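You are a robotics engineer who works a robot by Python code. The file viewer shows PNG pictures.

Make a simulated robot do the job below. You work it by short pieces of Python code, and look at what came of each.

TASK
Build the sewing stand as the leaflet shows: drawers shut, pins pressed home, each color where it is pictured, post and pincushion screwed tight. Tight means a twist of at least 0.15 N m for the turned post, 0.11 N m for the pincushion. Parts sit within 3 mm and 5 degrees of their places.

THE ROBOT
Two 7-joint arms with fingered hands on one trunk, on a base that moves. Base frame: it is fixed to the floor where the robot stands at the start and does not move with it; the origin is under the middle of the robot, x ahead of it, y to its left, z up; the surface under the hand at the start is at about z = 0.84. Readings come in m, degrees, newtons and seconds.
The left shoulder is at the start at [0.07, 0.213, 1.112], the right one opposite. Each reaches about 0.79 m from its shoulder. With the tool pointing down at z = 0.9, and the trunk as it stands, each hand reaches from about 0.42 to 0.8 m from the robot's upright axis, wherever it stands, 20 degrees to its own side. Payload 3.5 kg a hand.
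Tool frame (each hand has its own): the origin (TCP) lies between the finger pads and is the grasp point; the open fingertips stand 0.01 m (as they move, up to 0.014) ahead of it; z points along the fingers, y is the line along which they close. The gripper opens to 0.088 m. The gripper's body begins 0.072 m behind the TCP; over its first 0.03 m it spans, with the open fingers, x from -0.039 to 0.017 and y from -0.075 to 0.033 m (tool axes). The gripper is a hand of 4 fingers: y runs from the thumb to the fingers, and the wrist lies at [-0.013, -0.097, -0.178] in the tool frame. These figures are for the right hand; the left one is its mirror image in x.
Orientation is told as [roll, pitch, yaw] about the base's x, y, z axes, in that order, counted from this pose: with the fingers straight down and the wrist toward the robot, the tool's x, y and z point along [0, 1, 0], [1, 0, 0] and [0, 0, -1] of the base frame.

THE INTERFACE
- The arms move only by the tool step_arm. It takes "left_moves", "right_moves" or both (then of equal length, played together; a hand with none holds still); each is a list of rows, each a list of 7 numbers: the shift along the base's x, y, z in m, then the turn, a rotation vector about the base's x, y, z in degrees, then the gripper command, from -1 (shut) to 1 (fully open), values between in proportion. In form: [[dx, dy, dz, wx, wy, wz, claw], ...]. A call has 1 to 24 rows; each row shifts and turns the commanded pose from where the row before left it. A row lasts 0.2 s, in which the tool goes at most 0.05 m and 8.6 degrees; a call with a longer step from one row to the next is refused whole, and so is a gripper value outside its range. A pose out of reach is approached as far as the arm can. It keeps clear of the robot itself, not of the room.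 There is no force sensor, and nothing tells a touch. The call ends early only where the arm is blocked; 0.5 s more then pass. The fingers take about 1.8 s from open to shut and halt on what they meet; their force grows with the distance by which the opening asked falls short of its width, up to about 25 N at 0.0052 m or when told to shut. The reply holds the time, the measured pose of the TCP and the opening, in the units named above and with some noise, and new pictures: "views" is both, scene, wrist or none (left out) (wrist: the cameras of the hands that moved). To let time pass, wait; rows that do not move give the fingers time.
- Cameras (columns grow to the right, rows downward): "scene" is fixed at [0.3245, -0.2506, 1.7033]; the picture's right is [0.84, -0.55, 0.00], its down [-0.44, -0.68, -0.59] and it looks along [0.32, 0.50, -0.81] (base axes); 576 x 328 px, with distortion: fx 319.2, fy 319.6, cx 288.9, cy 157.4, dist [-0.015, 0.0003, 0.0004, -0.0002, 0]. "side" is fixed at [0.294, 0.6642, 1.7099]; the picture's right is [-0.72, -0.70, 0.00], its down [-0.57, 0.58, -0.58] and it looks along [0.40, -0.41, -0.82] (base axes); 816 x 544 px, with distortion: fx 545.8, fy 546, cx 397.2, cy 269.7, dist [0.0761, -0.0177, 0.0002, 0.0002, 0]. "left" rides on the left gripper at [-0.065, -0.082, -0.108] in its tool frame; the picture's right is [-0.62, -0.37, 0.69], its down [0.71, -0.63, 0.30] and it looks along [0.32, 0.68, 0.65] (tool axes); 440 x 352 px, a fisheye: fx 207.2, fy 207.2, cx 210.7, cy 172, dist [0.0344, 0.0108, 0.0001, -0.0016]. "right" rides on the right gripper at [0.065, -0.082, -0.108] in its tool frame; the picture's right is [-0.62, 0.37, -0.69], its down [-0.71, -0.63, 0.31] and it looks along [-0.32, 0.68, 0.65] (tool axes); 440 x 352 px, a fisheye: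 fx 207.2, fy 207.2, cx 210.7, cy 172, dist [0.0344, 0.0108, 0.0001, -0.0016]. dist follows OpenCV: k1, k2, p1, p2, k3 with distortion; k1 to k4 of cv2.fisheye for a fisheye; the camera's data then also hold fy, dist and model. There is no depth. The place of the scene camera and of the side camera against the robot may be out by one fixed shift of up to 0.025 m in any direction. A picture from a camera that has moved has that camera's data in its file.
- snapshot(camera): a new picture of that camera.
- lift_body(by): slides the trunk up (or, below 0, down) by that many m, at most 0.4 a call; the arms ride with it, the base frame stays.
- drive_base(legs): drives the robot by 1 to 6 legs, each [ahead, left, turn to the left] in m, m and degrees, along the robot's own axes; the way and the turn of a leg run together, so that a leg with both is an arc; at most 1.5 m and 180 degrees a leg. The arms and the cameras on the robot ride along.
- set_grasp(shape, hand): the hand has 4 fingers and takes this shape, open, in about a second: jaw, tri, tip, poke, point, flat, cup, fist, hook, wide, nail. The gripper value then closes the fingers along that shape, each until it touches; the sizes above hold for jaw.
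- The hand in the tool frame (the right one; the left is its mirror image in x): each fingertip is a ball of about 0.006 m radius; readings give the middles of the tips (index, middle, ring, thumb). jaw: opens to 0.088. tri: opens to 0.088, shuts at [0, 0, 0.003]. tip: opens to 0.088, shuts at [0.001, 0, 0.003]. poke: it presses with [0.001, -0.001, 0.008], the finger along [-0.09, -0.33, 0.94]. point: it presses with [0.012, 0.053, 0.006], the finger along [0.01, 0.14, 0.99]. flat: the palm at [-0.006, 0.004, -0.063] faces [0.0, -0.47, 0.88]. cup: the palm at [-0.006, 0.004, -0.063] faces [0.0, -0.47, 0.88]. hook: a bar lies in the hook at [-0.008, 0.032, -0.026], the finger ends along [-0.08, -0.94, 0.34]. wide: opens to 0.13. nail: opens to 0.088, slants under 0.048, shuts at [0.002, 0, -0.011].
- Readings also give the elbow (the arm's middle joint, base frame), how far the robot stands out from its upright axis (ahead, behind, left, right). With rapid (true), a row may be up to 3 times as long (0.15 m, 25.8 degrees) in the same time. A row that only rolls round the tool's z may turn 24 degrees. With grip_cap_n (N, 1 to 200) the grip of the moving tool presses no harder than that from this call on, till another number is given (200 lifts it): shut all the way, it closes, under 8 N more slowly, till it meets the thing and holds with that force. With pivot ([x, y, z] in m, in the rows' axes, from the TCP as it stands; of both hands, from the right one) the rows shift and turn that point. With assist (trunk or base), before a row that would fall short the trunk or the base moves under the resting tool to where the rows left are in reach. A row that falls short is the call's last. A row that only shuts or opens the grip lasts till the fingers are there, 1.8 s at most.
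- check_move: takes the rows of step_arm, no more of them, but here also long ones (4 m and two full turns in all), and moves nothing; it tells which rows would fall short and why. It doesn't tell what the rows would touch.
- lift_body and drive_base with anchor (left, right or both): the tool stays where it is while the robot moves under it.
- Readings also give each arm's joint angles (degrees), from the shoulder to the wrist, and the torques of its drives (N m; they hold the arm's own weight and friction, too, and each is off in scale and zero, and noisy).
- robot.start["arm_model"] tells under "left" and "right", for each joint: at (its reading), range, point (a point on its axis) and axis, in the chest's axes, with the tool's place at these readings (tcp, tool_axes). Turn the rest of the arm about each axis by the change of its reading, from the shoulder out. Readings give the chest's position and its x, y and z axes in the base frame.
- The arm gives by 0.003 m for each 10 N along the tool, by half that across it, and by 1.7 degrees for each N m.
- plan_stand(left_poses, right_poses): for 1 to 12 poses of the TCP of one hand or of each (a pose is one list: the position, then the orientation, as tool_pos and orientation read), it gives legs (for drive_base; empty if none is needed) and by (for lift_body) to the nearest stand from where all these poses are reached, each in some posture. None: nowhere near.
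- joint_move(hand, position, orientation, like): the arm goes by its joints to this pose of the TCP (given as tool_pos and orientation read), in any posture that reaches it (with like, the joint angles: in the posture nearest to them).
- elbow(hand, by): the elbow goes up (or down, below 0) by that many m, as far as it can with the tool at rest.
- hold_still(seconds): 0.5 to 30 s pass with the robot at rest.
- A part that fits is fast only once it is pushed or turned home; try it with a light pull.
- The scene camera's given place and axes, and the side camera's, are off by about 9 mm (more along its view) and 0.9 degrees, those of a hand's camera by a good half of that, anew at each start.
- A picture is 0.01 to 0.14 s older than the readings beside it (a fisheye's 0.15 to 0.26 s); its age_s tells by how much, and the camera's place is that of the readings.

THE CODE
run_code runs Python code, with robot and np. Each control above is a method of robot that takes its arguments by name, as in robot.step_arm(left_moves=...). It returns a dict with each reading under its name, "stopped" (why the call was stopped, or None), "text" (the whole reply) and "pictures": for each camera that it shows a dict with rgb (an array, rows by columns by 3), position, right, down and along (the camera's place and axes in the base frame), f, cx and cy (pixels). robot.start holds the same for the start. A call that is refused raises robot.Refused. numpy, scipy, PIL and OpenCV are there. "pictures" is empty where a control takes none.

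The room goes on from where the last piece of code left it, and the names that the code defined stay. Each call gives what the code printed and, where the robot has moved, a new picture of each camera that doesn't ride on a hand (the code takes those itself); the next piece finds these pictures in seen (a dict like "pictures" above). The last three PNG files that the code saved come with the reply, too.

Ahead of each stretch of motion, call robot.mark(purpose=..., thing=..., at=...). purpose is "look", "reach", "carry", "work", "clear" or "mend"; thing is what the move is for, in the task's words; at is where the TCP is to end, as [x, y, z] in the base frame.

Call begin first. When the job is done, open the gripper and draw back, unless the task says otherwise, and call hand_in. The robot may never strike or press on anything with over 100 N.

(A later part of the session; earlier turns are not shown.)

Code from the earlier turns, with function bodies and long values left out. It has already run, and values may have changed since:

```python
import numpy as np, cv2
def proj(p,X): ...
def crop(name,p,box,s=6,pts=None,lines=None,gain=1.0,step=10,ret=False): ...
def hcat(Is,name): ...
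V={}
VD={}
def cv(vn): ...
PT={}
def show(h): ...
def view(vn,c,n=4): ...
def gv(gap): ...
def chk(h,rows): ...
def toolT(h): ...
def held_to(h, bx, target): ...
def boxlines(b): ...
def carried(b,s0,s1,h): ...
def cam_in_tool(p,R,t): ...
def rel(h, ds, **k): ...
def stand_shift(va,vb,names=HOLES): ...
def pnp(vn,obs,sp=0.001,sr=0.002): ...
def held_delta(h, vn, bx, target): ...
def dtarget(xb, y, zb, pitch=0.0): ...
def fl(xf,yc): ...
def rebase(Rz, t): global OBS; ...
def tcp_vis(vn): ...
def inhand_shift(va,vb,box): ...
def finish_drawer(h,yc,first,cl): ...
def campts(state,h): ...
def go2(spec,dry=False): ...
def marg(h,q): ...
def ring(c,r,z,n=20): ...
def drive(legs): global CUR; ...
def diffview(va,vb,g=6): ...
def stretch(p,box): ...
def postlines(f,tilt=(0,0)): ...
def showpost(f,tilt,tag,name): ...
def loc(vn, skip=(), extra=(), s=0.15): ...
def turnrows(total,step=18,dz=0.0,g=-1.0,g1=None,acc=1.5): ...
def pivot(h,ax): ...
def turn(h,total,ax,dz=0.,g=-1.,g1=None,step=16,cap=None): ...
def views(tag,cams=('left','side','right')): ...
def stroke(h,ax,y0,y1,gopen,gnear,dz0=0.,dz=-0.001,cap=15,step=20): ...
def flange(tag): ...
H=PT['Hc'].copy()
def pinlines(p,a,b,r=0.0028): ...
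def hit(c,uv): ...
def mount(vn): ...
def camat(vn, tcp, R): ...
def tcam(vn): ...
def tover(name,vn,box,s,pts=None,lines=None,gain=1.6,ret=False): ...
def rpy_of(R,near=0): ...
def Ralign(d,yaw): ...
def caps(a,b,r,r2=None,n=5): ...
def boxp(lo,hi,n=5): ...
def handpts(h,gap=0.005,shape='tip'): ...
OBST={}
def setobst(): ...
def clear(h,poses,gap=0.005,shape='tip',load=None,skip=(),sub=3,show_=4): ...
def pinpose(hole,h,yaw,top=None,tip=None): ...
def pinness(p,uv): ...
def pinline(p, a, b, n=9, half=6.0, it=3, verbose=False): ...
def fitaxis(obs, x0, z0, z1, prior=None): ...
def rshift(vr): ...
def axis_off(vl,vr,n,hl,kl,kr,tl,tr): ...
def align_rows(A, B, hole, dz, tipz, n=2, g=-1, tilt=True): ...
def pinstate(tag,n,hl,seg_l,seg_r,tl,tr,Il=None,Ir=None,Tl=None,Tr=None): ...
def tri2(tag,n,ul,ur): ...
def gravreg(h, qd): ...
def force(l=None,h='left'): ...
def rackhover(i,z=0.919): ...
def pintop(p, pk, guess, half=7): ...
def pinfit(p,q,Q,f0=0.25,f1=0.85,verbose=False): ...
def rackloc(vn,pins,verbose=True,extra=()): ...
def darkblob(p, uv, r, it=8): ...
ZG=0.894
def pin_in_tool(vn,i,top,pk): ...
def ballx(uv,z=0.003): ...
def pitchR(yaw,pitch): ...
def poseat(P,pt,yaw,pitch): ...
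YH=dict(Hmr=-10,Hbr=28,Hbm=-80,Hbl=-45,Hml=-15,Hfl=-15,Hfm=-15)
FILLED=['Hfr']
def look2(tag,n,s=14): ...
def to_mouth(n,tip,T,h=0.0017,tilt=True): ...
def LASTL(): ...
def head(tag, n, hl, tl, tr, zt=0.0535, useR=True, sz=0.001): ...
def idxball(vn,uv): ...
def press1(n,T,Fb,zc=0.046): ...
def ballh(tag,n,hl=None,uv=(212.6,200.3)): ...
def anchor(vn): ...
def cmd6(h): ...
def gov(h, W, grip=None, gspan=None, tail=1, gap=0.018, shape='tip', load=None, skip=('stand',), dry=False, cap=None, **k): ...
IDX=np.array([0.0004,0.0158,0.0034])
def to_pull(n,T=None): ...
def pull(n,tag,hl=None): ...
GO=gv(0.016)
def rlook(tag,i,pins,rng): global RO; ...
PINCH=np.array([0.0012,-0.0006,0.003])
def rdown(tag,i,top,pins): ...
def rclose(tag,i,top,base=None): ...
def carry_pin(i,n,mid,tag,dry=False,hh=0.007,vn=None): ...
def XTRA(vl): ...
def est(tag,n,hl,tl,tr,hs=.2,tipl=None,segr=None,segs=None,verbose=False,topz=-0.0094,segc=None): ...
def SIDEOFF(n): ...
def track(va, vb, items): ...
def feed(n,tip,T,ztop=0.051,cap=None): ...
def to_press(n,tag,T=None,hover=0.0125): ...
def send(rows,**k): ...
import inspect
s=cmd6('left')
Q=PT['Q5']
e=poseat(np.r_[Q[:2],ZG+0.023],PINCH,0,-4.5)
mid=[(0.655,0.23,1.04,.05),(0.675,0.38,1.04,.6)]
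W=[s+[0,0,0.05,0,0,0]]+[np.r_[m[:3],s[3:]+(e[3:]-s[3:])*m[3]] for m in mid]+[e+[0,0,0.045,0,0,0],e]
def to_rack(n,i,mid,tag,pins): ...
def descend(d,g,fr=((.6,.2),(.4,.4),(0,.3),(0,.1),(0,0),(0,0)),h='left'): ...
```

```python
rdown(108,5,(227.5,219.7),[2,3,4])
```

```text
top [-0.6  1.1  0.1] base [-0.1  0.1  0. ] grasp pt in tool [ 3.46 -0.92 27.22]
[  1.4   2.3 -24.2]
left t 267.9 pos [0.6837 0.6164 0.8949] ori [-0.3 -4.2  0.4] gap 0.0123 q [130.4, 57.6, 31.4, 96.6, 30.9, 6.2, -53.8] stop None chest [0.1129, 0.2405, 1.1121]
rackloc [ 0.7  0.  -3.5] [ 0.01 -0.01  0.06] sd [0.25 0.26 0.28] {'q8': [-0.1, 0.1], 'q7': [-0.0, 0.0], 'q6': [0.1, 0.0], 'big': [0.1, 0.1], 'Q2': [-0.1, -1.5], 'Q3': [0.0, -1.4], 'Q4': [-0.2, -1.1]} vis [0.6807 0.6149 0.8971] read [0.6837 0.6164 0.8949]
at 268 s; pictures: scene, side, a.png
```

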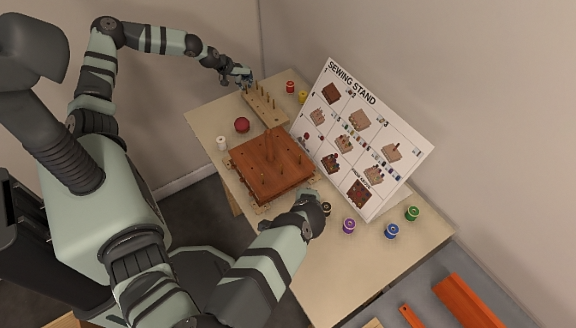

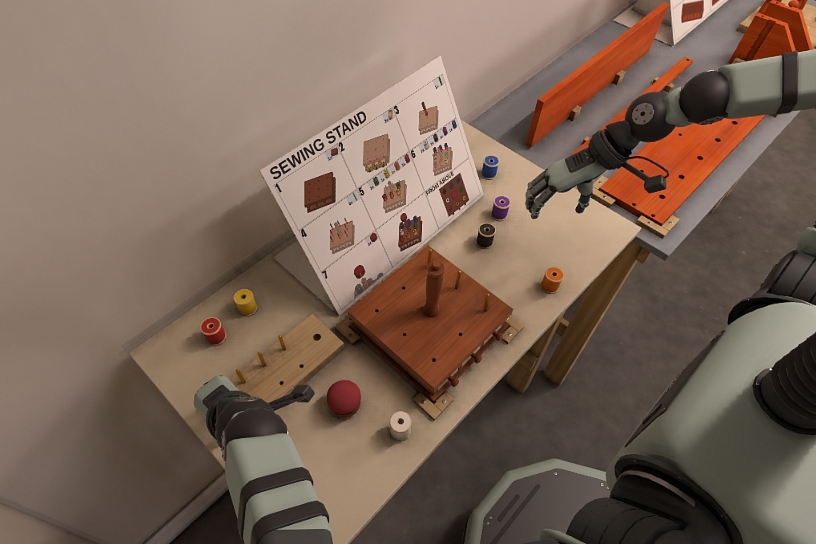

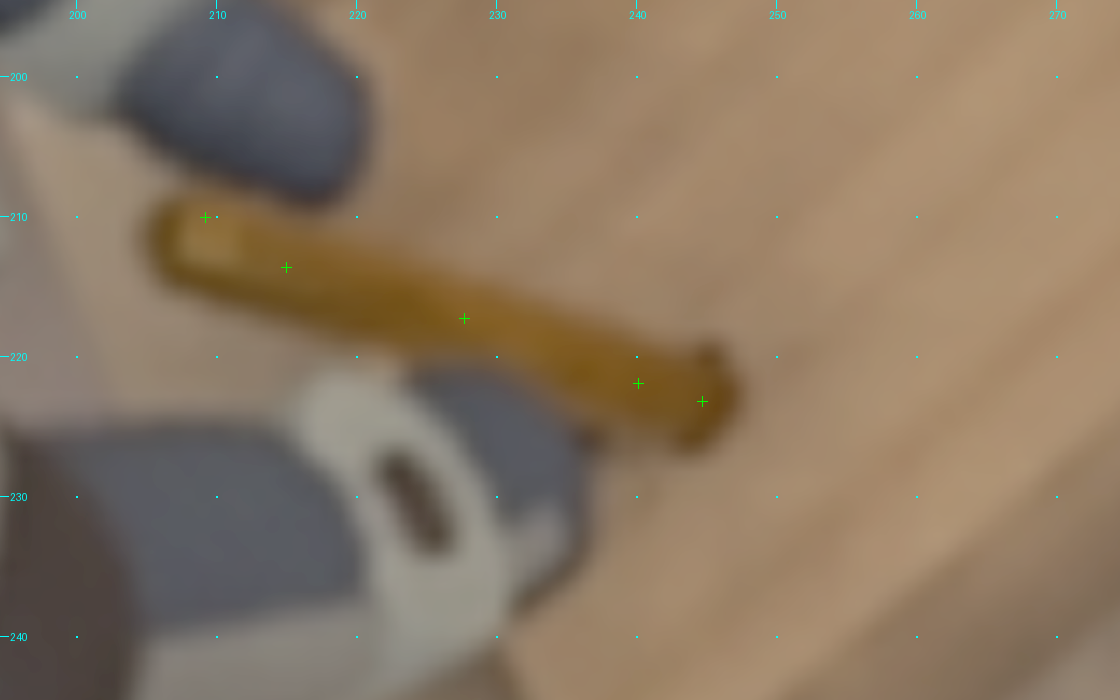

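```python
rclose(109,5,(208.6,211.6))
```

```text
top [-0.7  1.   0.1] base [ 0. -0.  0.] grasp pt in tool [ 0.19 -0.41  3.05]
[ 0.2 -0.8 -0. ]
left t 269.7 pos [0.6847 0.6142 0.8966] ori [-0.3 -4.2  0.3] gap 0.0002 q [130.3, 57.4, 31.5, 96.5, 30.8, 6.2, -53.6] stop None chest [0.1129, 0.2406, 1.1121]
   tips [[-0.0003, 0.0058, 0.0042], [0.0071, -0.0027, -0.0432], [0.0214, -0.0057, -0.0493], [0.0002, -0.0083, 0.0033]]
rackloc [ 0.9  0.6 -3.7] [0.01 0.03 0.03] sd [0.25 0.25 0.3 ] {'q8': [-0.0, -0.0], 'q7': [-0.0, -0.0], 'q6': [-0.0, 0.0], 'big': [0.2, 0.0]} vis [0.6815 0.6136 0.8973] read [0.6847 0.6142 0.8966]
at 270 s; pictures: scene, side, a.png
```

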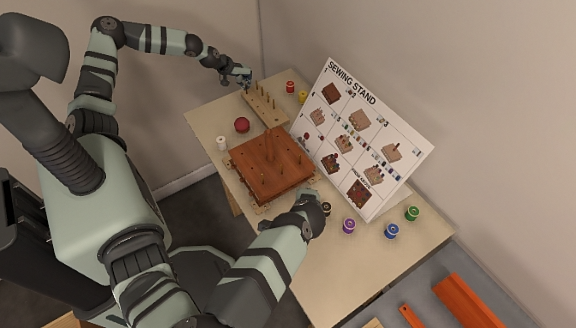

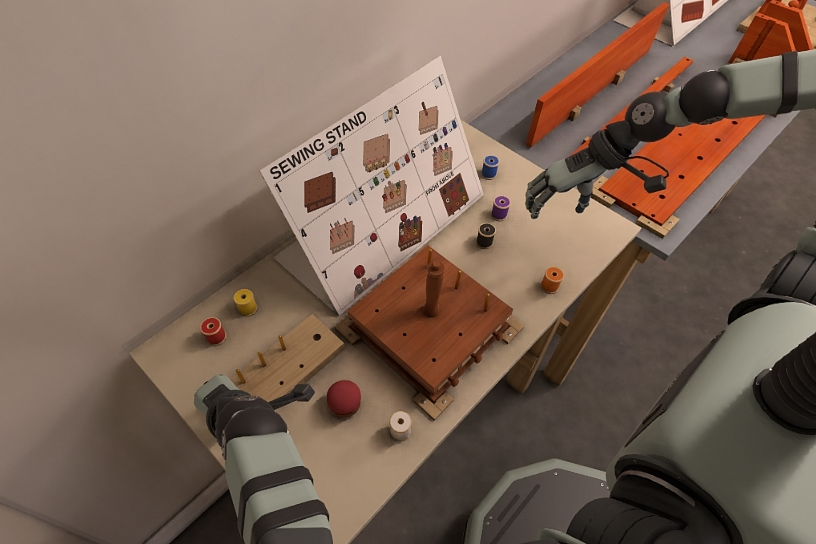

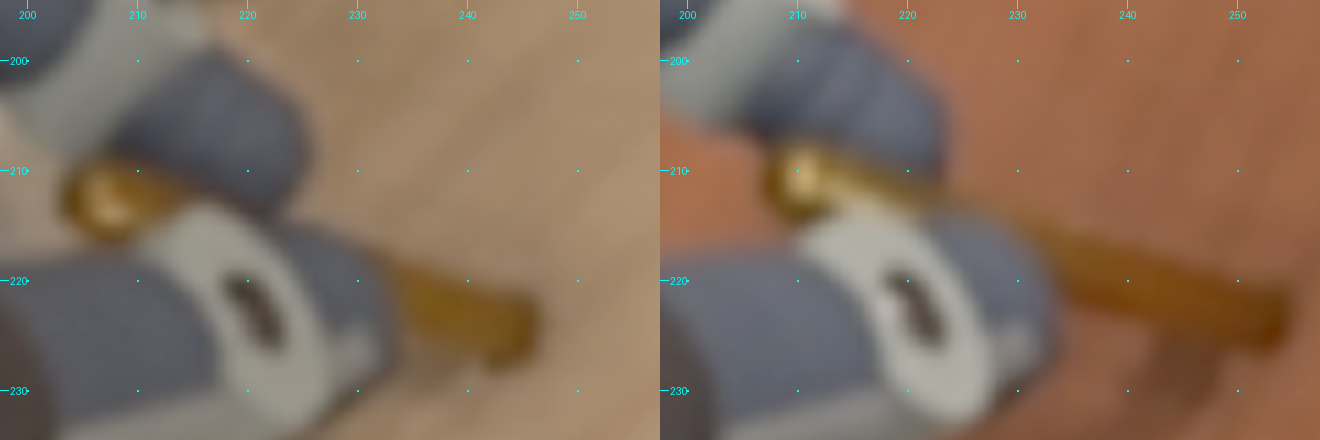

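```python
src=inspect.getsource(carry_pin).replace("rows+=r2+[[0,0,0,0,0,0,-1]]","rows+=r2+[[0,0,0,0,0,0,-1]]*2");exec(src)
src=inspect.getsource(to_mouth).replace("(.3,.6),(0,0))","(.3,.6),(0,0),(0,0))");exec(src)
for y in (-50,-60,-70,-80):
    YH['Hbm']=y;print(y);carry_pin(5,'Hbm',[(0.67,0.42,1.02,.6)],111,dry=True)
```

```text
-50
clear [('Q1', 15, 0.0, [0.0, 0.024, -0.01]), ('post', 17, 13.0, [-0.02, -0.039, -0.072]), ('stud', 25, 12.3, [-0.02, -0.039, -0.072]), ('Q2', 38, 0.0, [0.0, 0.024, -0.01])]
17 every row is in reach
left fingertips at the last pose, as n
every row is in reach
left fingertips at the last pose, as now bent (base frame): [[0.657, 0.27, 0.951], [0.655, 0.285, 0.997], [0.663, 0.297, 1.003], [0.648, 0.282, 0.951]]
-60
clear [('Q1', 15, 0.0, [0.0, 0.024, -0.01]), ('post', 23, 13.0, [-0.02, -0.027, -0.072]), ('stud', 31, 12.3, [-0.02, -0.027, -0.072]), ('Q2', 38, 0.0, [0.0, 0.024, -0.01])]
17 every row is in reach
left fingertips at the last pose, as n
every row is in reach
left fingertips at the last pose, as now bent (base frame): [[0.655, 0.27, 0.951], [0.656, 0.285, 0.997], [0.666, 0.295, 1.003], [0.649, 0.283, 0.951]]
-70
clear [('Q1', 15, 0.0, [0.0, 0.024, -0.01]), ('post', 28, 13.0, [-0.02, -0.015, -0.072]), ('stud', 35, 12.3, [-0.02, -0.015, -0.072]), ('Pbr', 36, 13.0, [0.0, 0.037, -0.01])]
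17 every row is in reach
left fingertips at the last pose, as n
every row is in reach
left fingertips at the last pose, as now bent (base frame): [[0.654, 0.27, 0.951], [0.657, 0.284, 0.997], [0.669, 0.292, 1.003], [0.65, 0.283, 0.951]]
-80
clear [('Q1', 15, 0.0, [0.0, 0.024, -0.01]), ('post', 31, 14.0, [-0.02, -0.003, -0.072]), ('Pbr', 33, 14.0, [0.0, 0.037, -0.01]), ('Q2', 38, 0.0, [0.0, 0.024, -0.01])]
18 every row is in reach
left fingertips at the last pose, as n
every row is in reach
left fingertips at the last pose, as now bent (base frame): [[0.653, 0.27, 0.951], [0.659, 0.284, 0.997], [0.672, 0.29, 1.003], [0.652, 0.284, 0.951]]
at 270 s; pictures: scene, side
```

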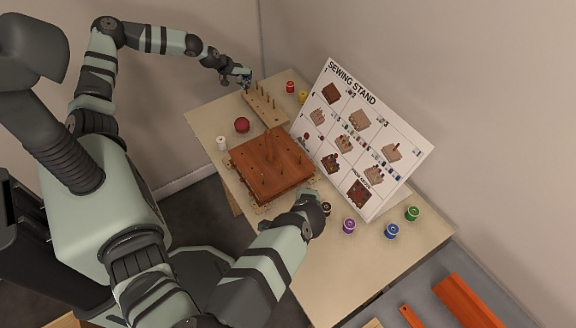

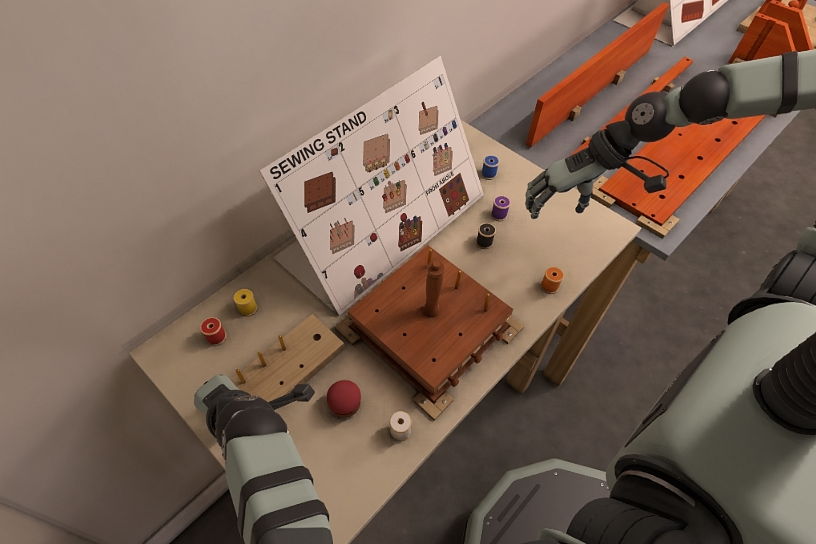

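```python
def lowcheck(n,y):
    ps=[poseat(PT[n]+[0,0,0.037],PINCH,y,-4.5),poseat(PT[n]+[0,0,0.066],IDX,y,-12),poseat(PT[n]+[0,0,0.050],IDX,y,-12)]
    c=clear('left',ps,gap=0.018,skip=('stand',));return c[0][1][0]
YH['Hbm']=-70
if lowcheck('Hbm',-70)>0.012: carry_pin(5,'Hbm',[(0.67,0.42,1.02,.6)],111)
view('side111','side',8)
```

```text
clear [('post', 28, 0.0, [-0.02, -0.015, -0.081]), ('Pbr', 28, 0.0, [0.0, 0.031, -0.016]), ('stud', 35, 0.0, [-0.02, -0.015, -0.091]), ('Pmr', 73, 0.0, [0.0, 0.031, -0.016])]
clear [('Q1', 15, 0.0, [0.0, 0.024, -0.01]), ('post', 28, 13.0, [-0.02, -0.015, -0.072]), ('stud', 35, 12.3, [-0.02, -0.015, -0.072]), ('Pbr', 36, 13.0, [0.0, 0.037, -0.01])]
17 every row is in reach
left fingertips at the last pose, as n
left t 273.9 pos [0.6523 0.2766 0.9564] ori [  0.1  -4.5 -69.9] gap 0.0002 q [123.1, 25.8, 48.5, 92.4, 16.5, -25.4, -75.5] stop None chest [0.1135, 0.2394, 1.1119]
[[-0.0018, 0.0027, 0.0027], [0.0067, -0.0027, -0.0462], [0.0213, -0.0044, -0.0516], [0.0003, -0.0049, 0.0022]]
no holes in left111
at 274 s; pictures: scene, side, b.png, a.png
```

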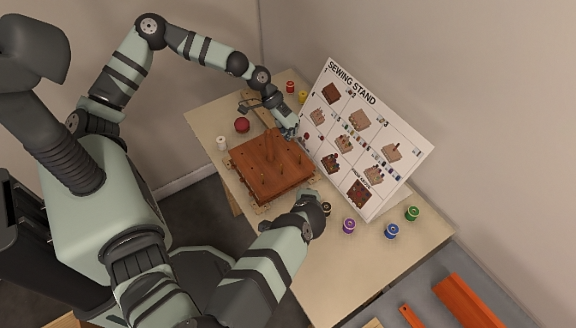

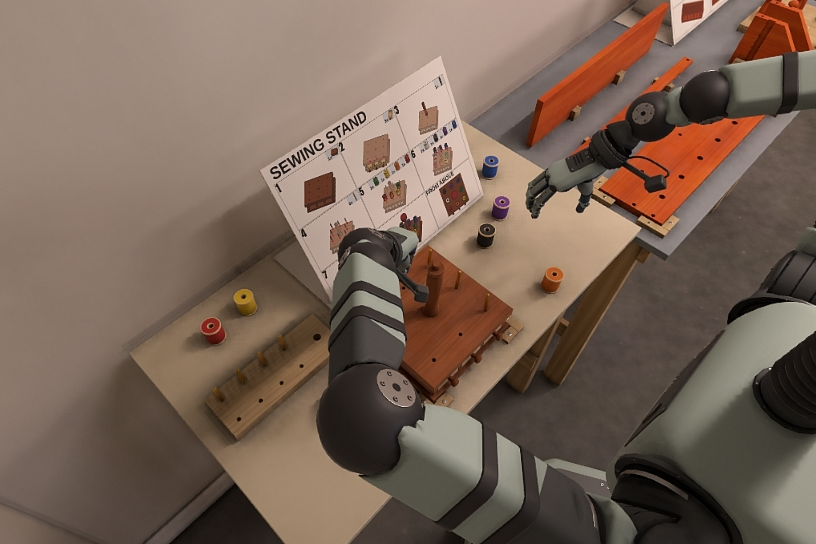

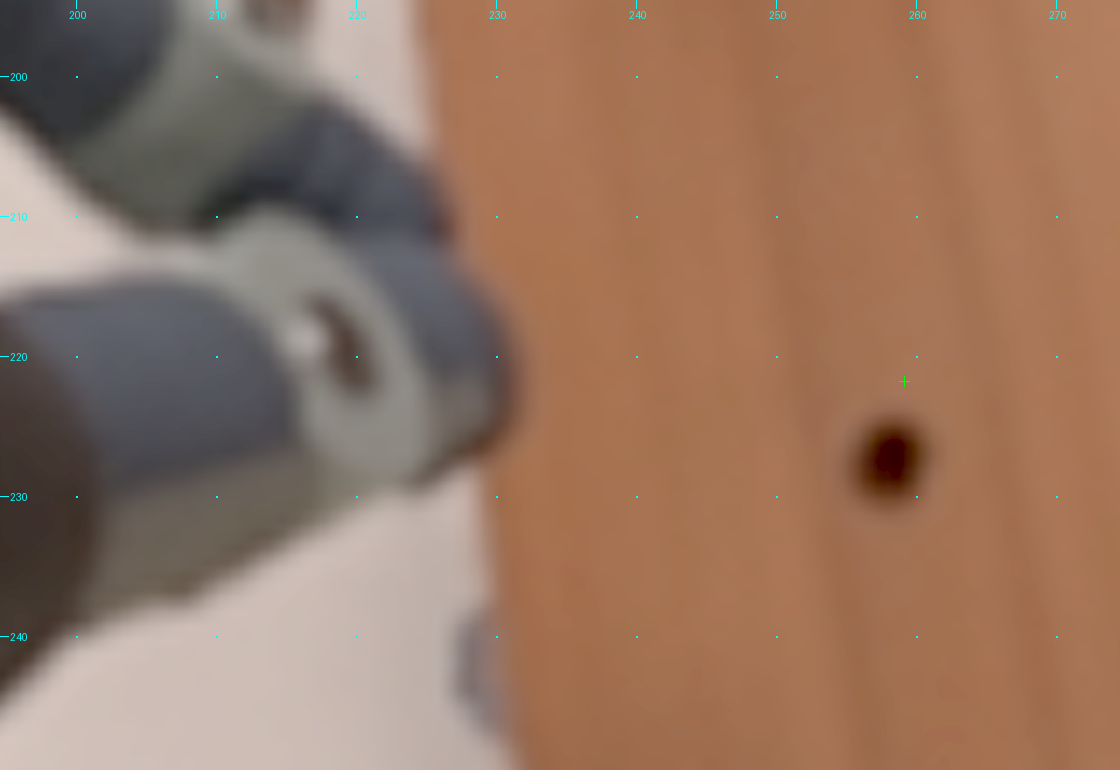

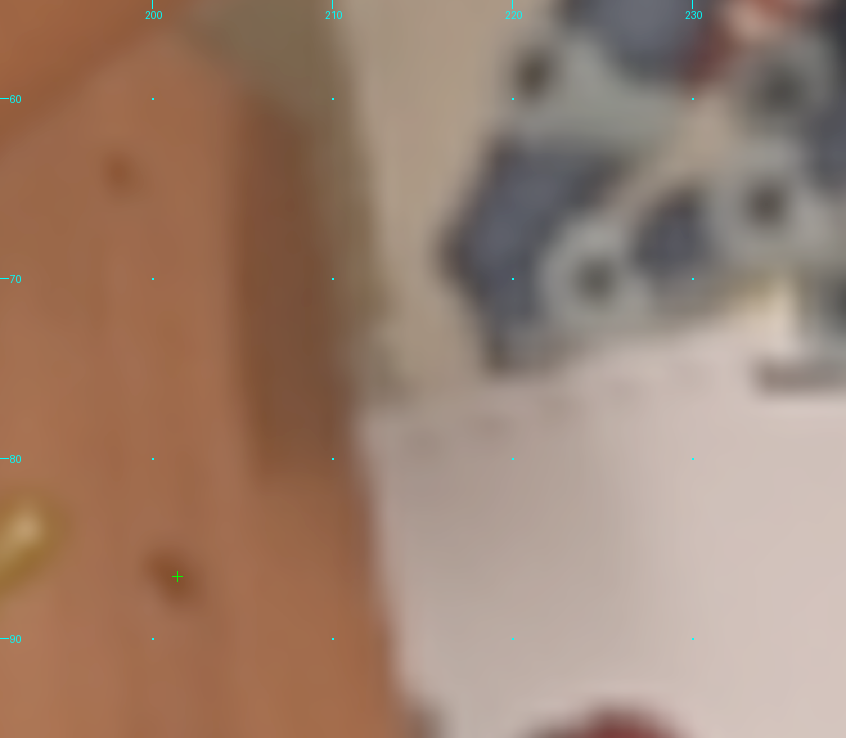

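```python
views(112,('left','right','side','scene'))
crop('a.png',V['side112'],(150,270,450,544),4,gain=1.4)
crop('b.png',V['scene112'],(170,60,340,200),7,gain=1.3)
hcat([crop('c.png',V[v],(0,0,439,351),2,gain=1.2,ret=True) for v in('left112','right112')],'c.png')
```

```text
at 274 s; pictures: a.png, b.png, c.png
```

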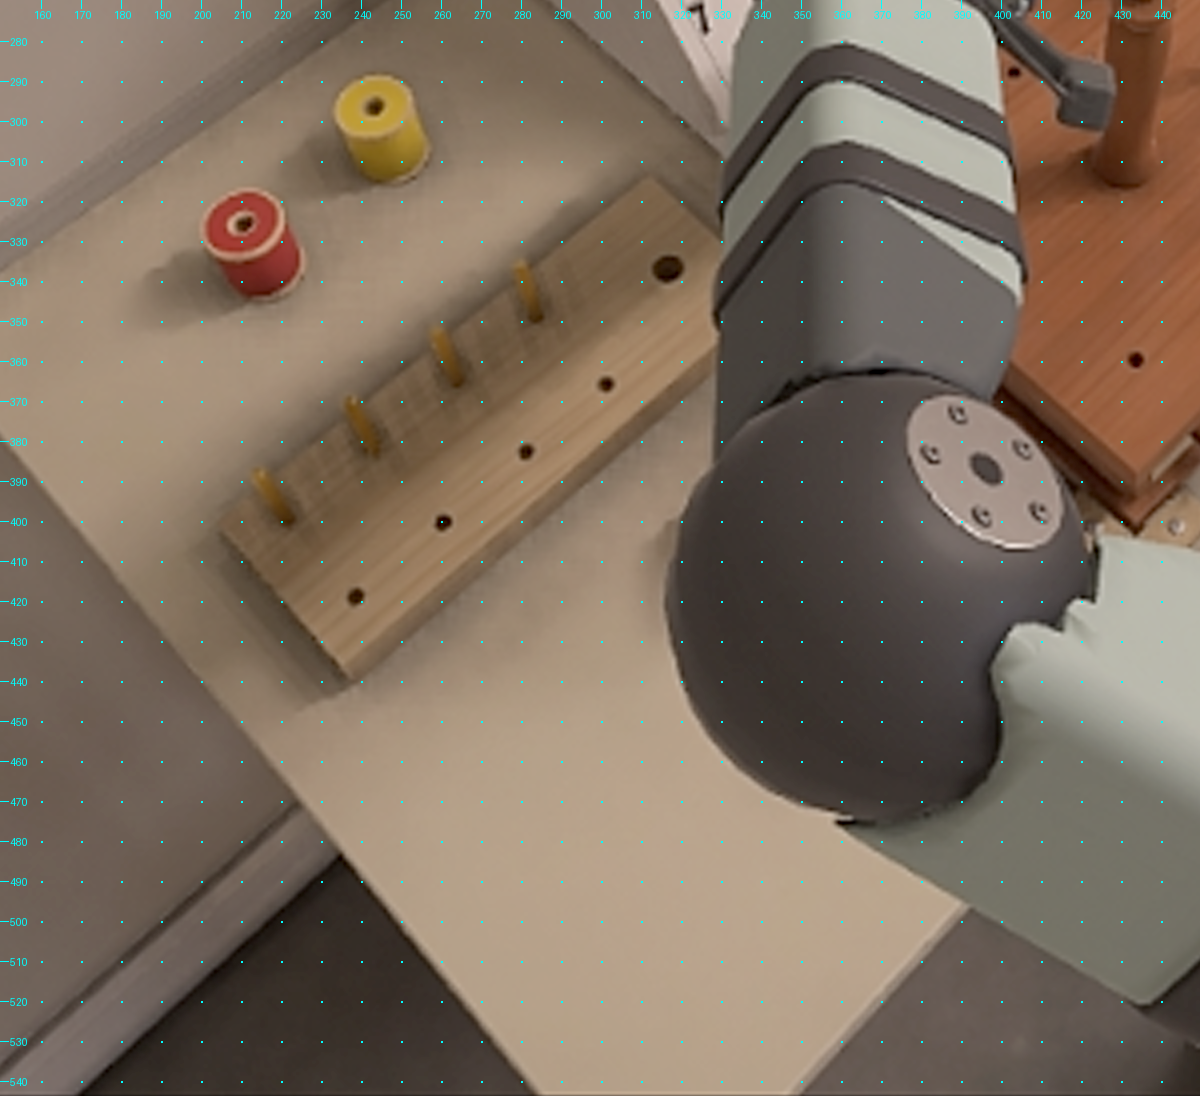

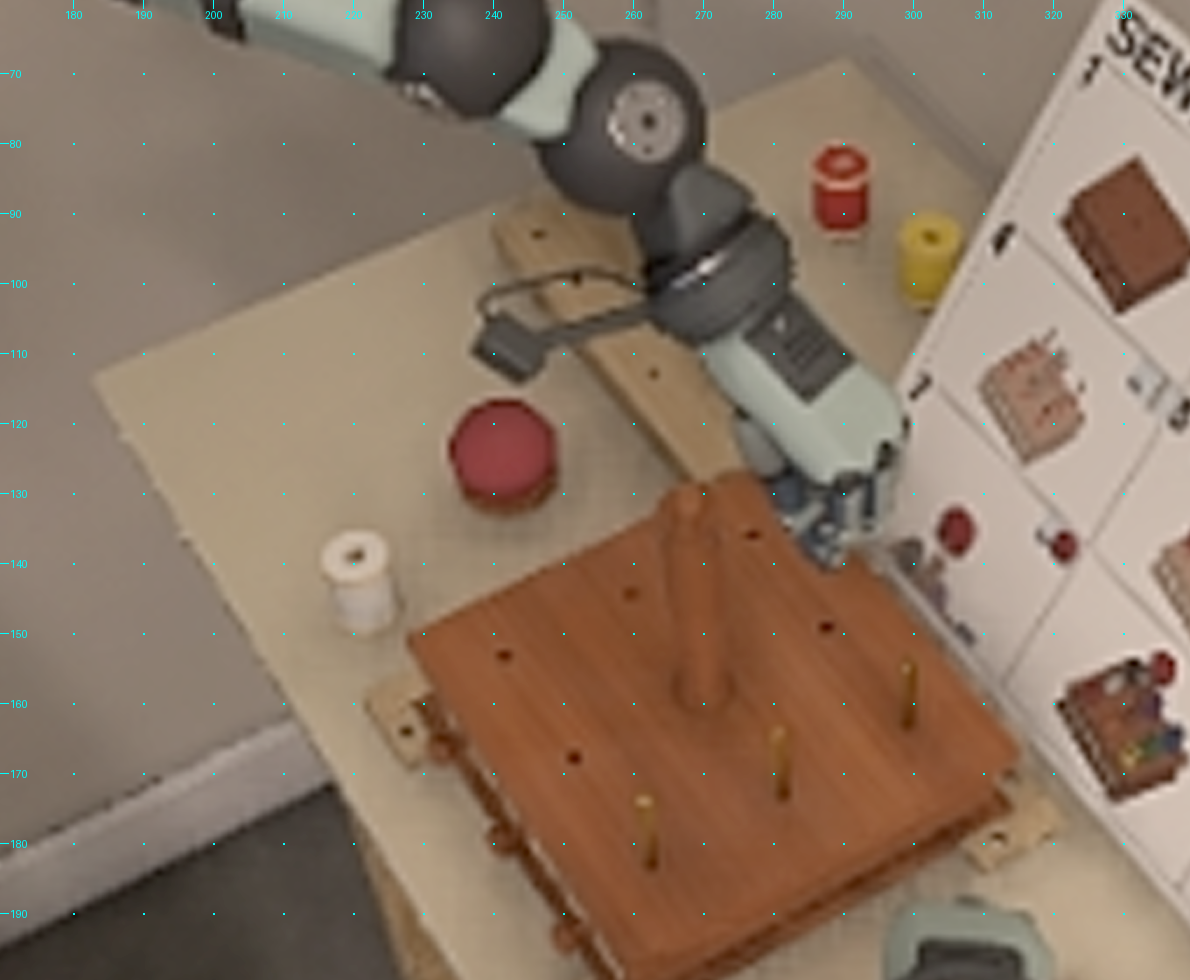

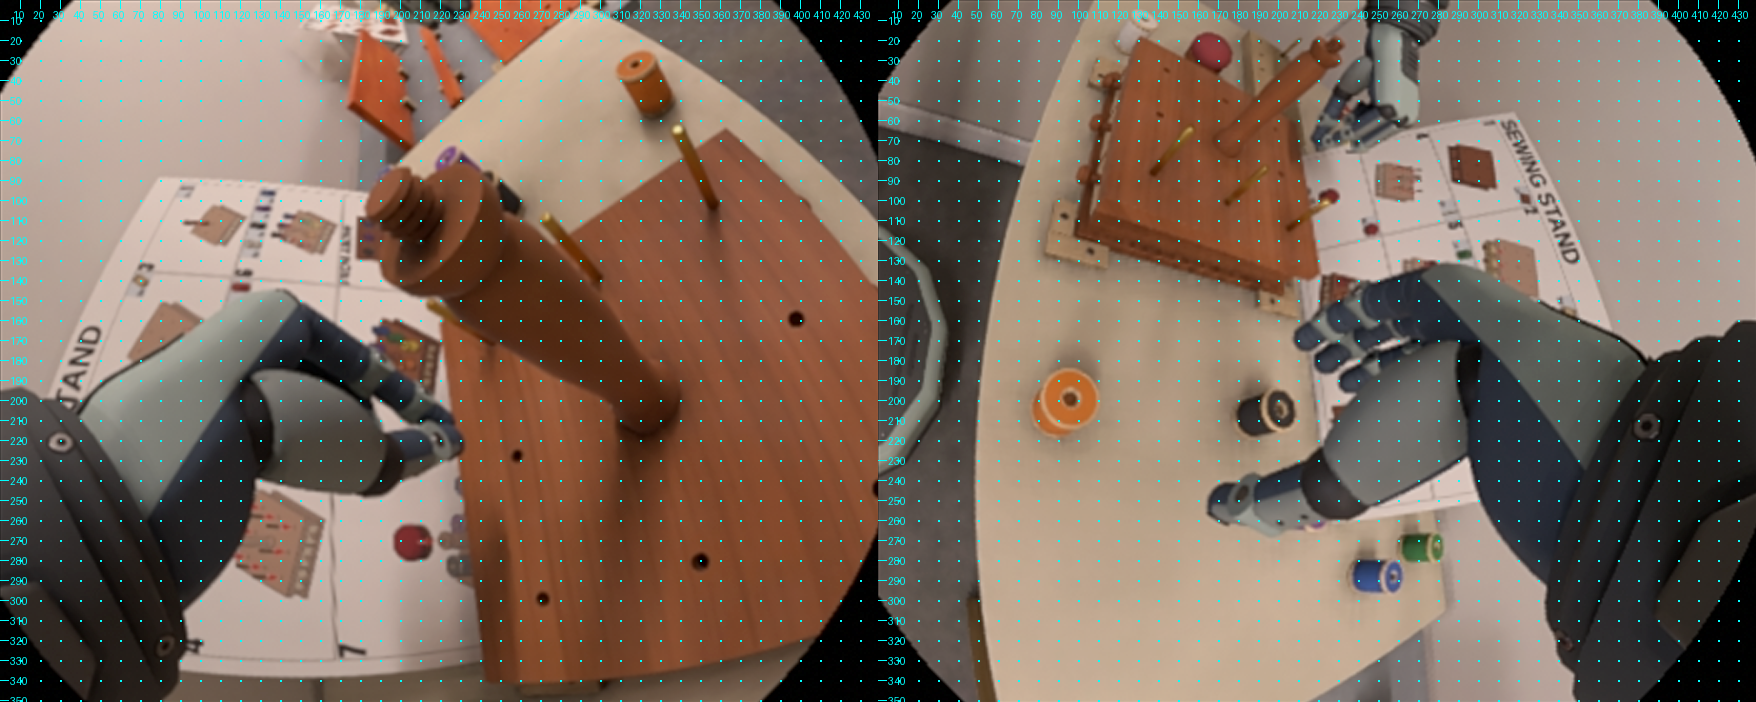

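```python
print([k for k in V if k.startswith('scene')],[k for k in V if k.startswith('side')])
from PIL import Image
Image.fromarray(cv2.resize((np.clip((V['scene112']['rgb']/255.)**0.65,0,1)*255).astype(np.uint8),None,fx=3,fy=3,interpolation=cv2.INTER_CUBIC)).save('a.png')
Image.fromarray(cv2.resize((np.clip((V['side112']['rgb']/255.)**0.65,0,1)*255).astype(np.uint8),None,fx=2,fy=2,interpolation=cv2.INTER_CUBIC)).save('b.png')
hcat([crop('c.png',V[v],(120,0,240,90),7,gain=1.4,ret=True) for v in('right106','right112')],'c.png')
```

```text
['scene0', 'scene1', 'scene2', 'scene5', 'scene27', 'scene30', 'scene49', 'scene53', 'scene54', 'scene59', 'scene60', 'scene62', 'scene63', 'scene71', 'scene81', 'scene112'] ['side0', 'side1', 'side2', 'side5', 'side6', 'side7', 'side8', 'side9', 'side10', 'side11', 'side12', 'side13', 'side14', 'side15', 'side16', 'side17', 'side18', 'side20', 'side21', 'side22', 'side23', 'side24', 'side25', 'side27', 'side28', 'side29', 'side30', 'side31', 'side32', 'side33', 'side35', 'side36', 'side37', 'side38', 'side39', 'side40', 'side41', 'side42', 'side43', 'side44', 'side45', 'side46', 'side47', 'side48', 'side49', 'side50', 'side52', 'side53', 'side54', 'side59', 'side60', 'side81', 'side93', 'side96', 'side97', 'side98', 'side99', 'side100', 'side101', 'side103', 'side104', 'side108', 'side111', 'side112']
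at 274 s; pictures: a.png, b.png, c.png
```

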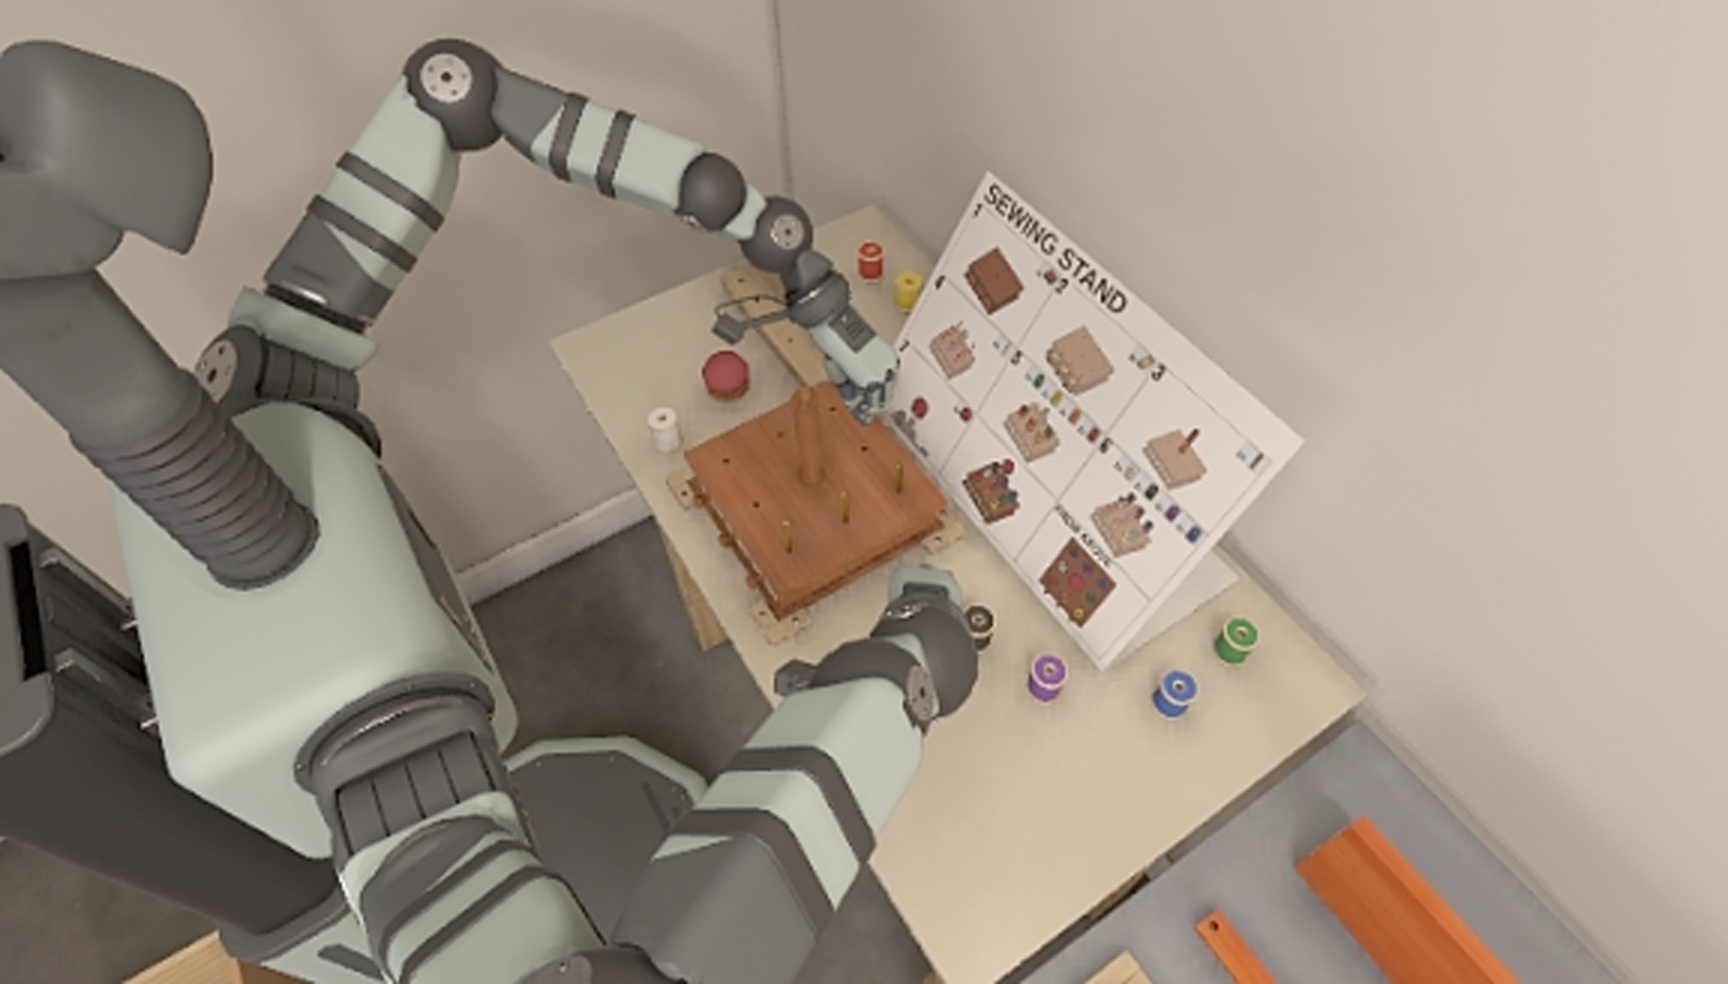

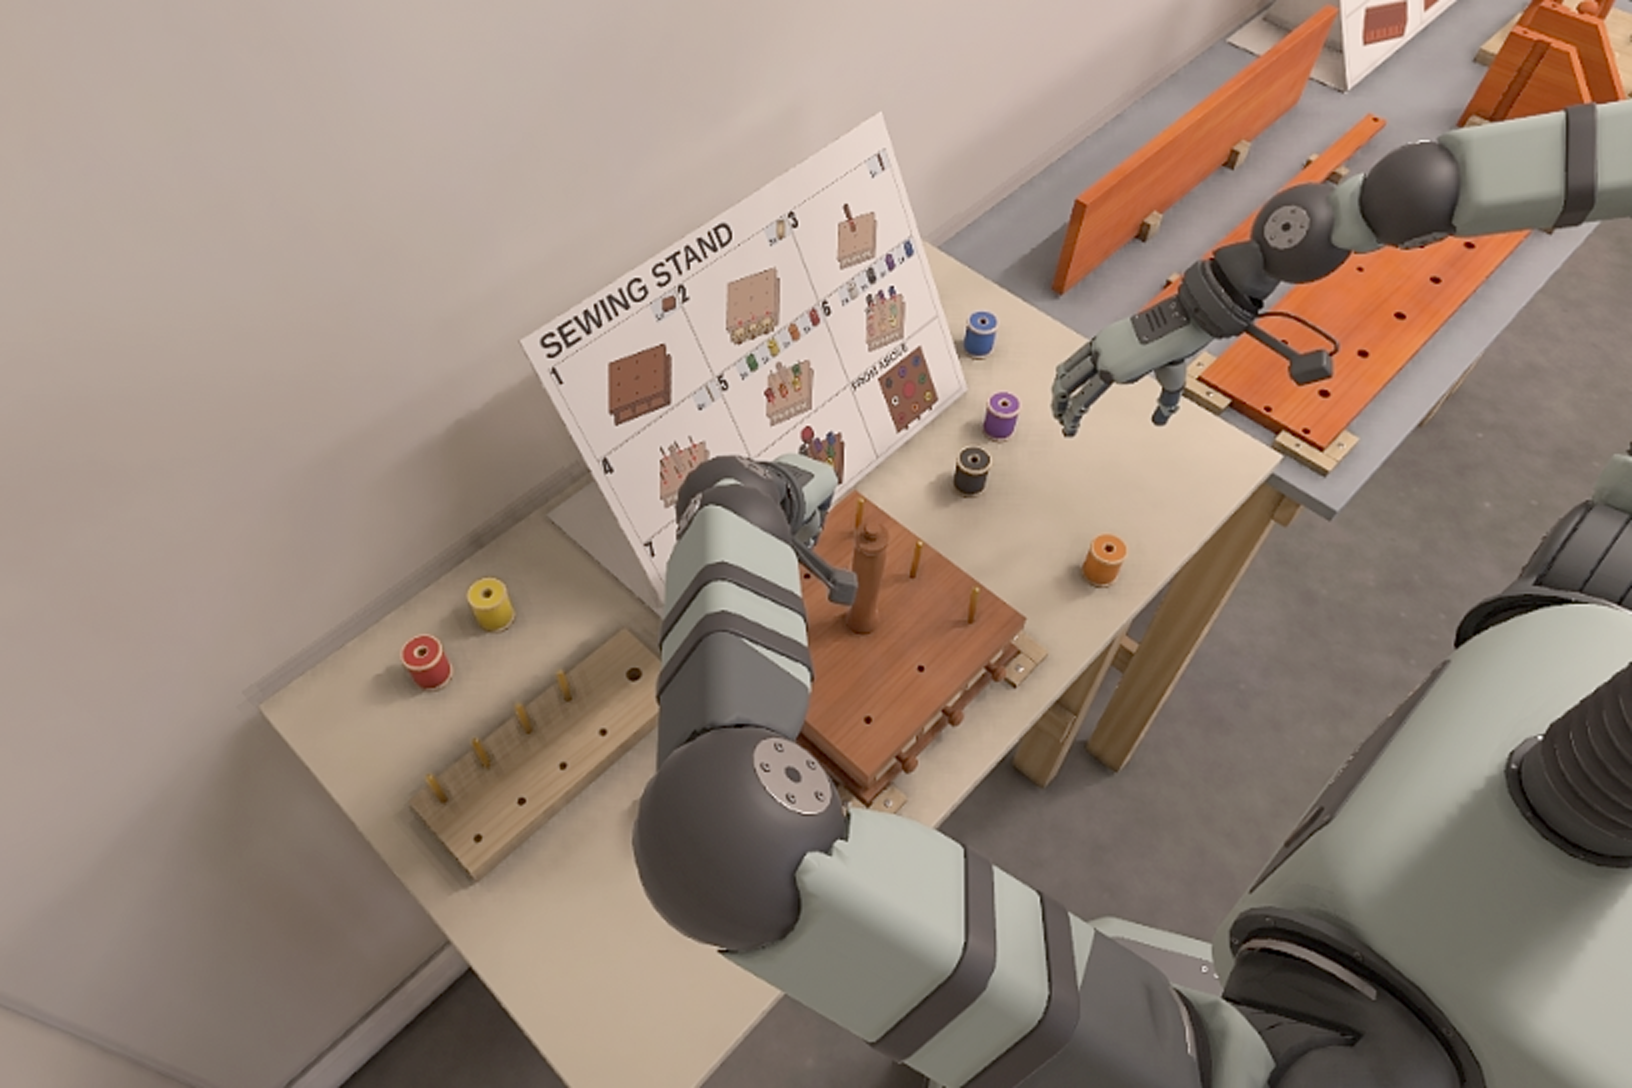

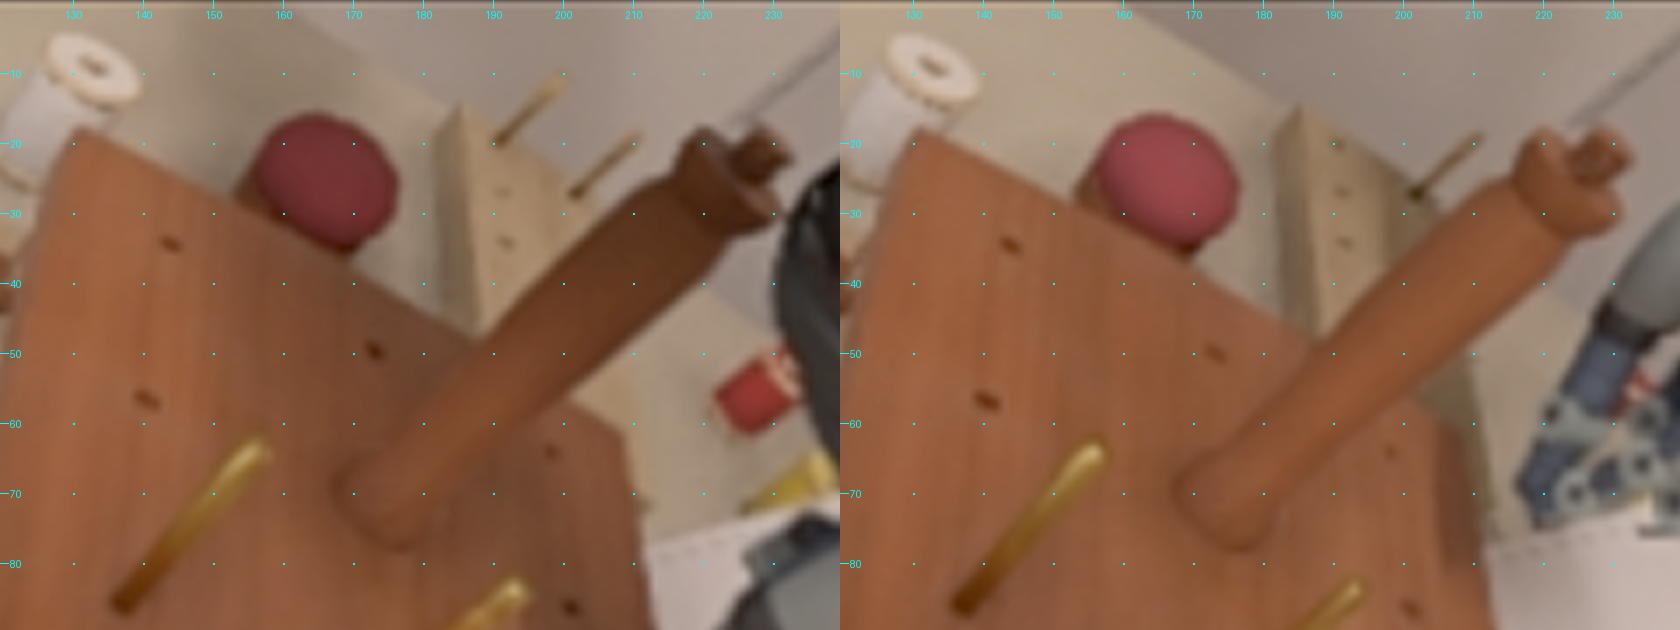

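```python
crop('a.png',V['left112'],(150,280,410,351),6,gain=2.0)
crop('b.png',V['side112'],(150,440,330,544),7,gain=2.2)
crop('c.png',V['scene112'],(140,150,260,280),8,gain=2.2)
```

```text
at 274 s; pictures: a.png, b.png, c.png
```

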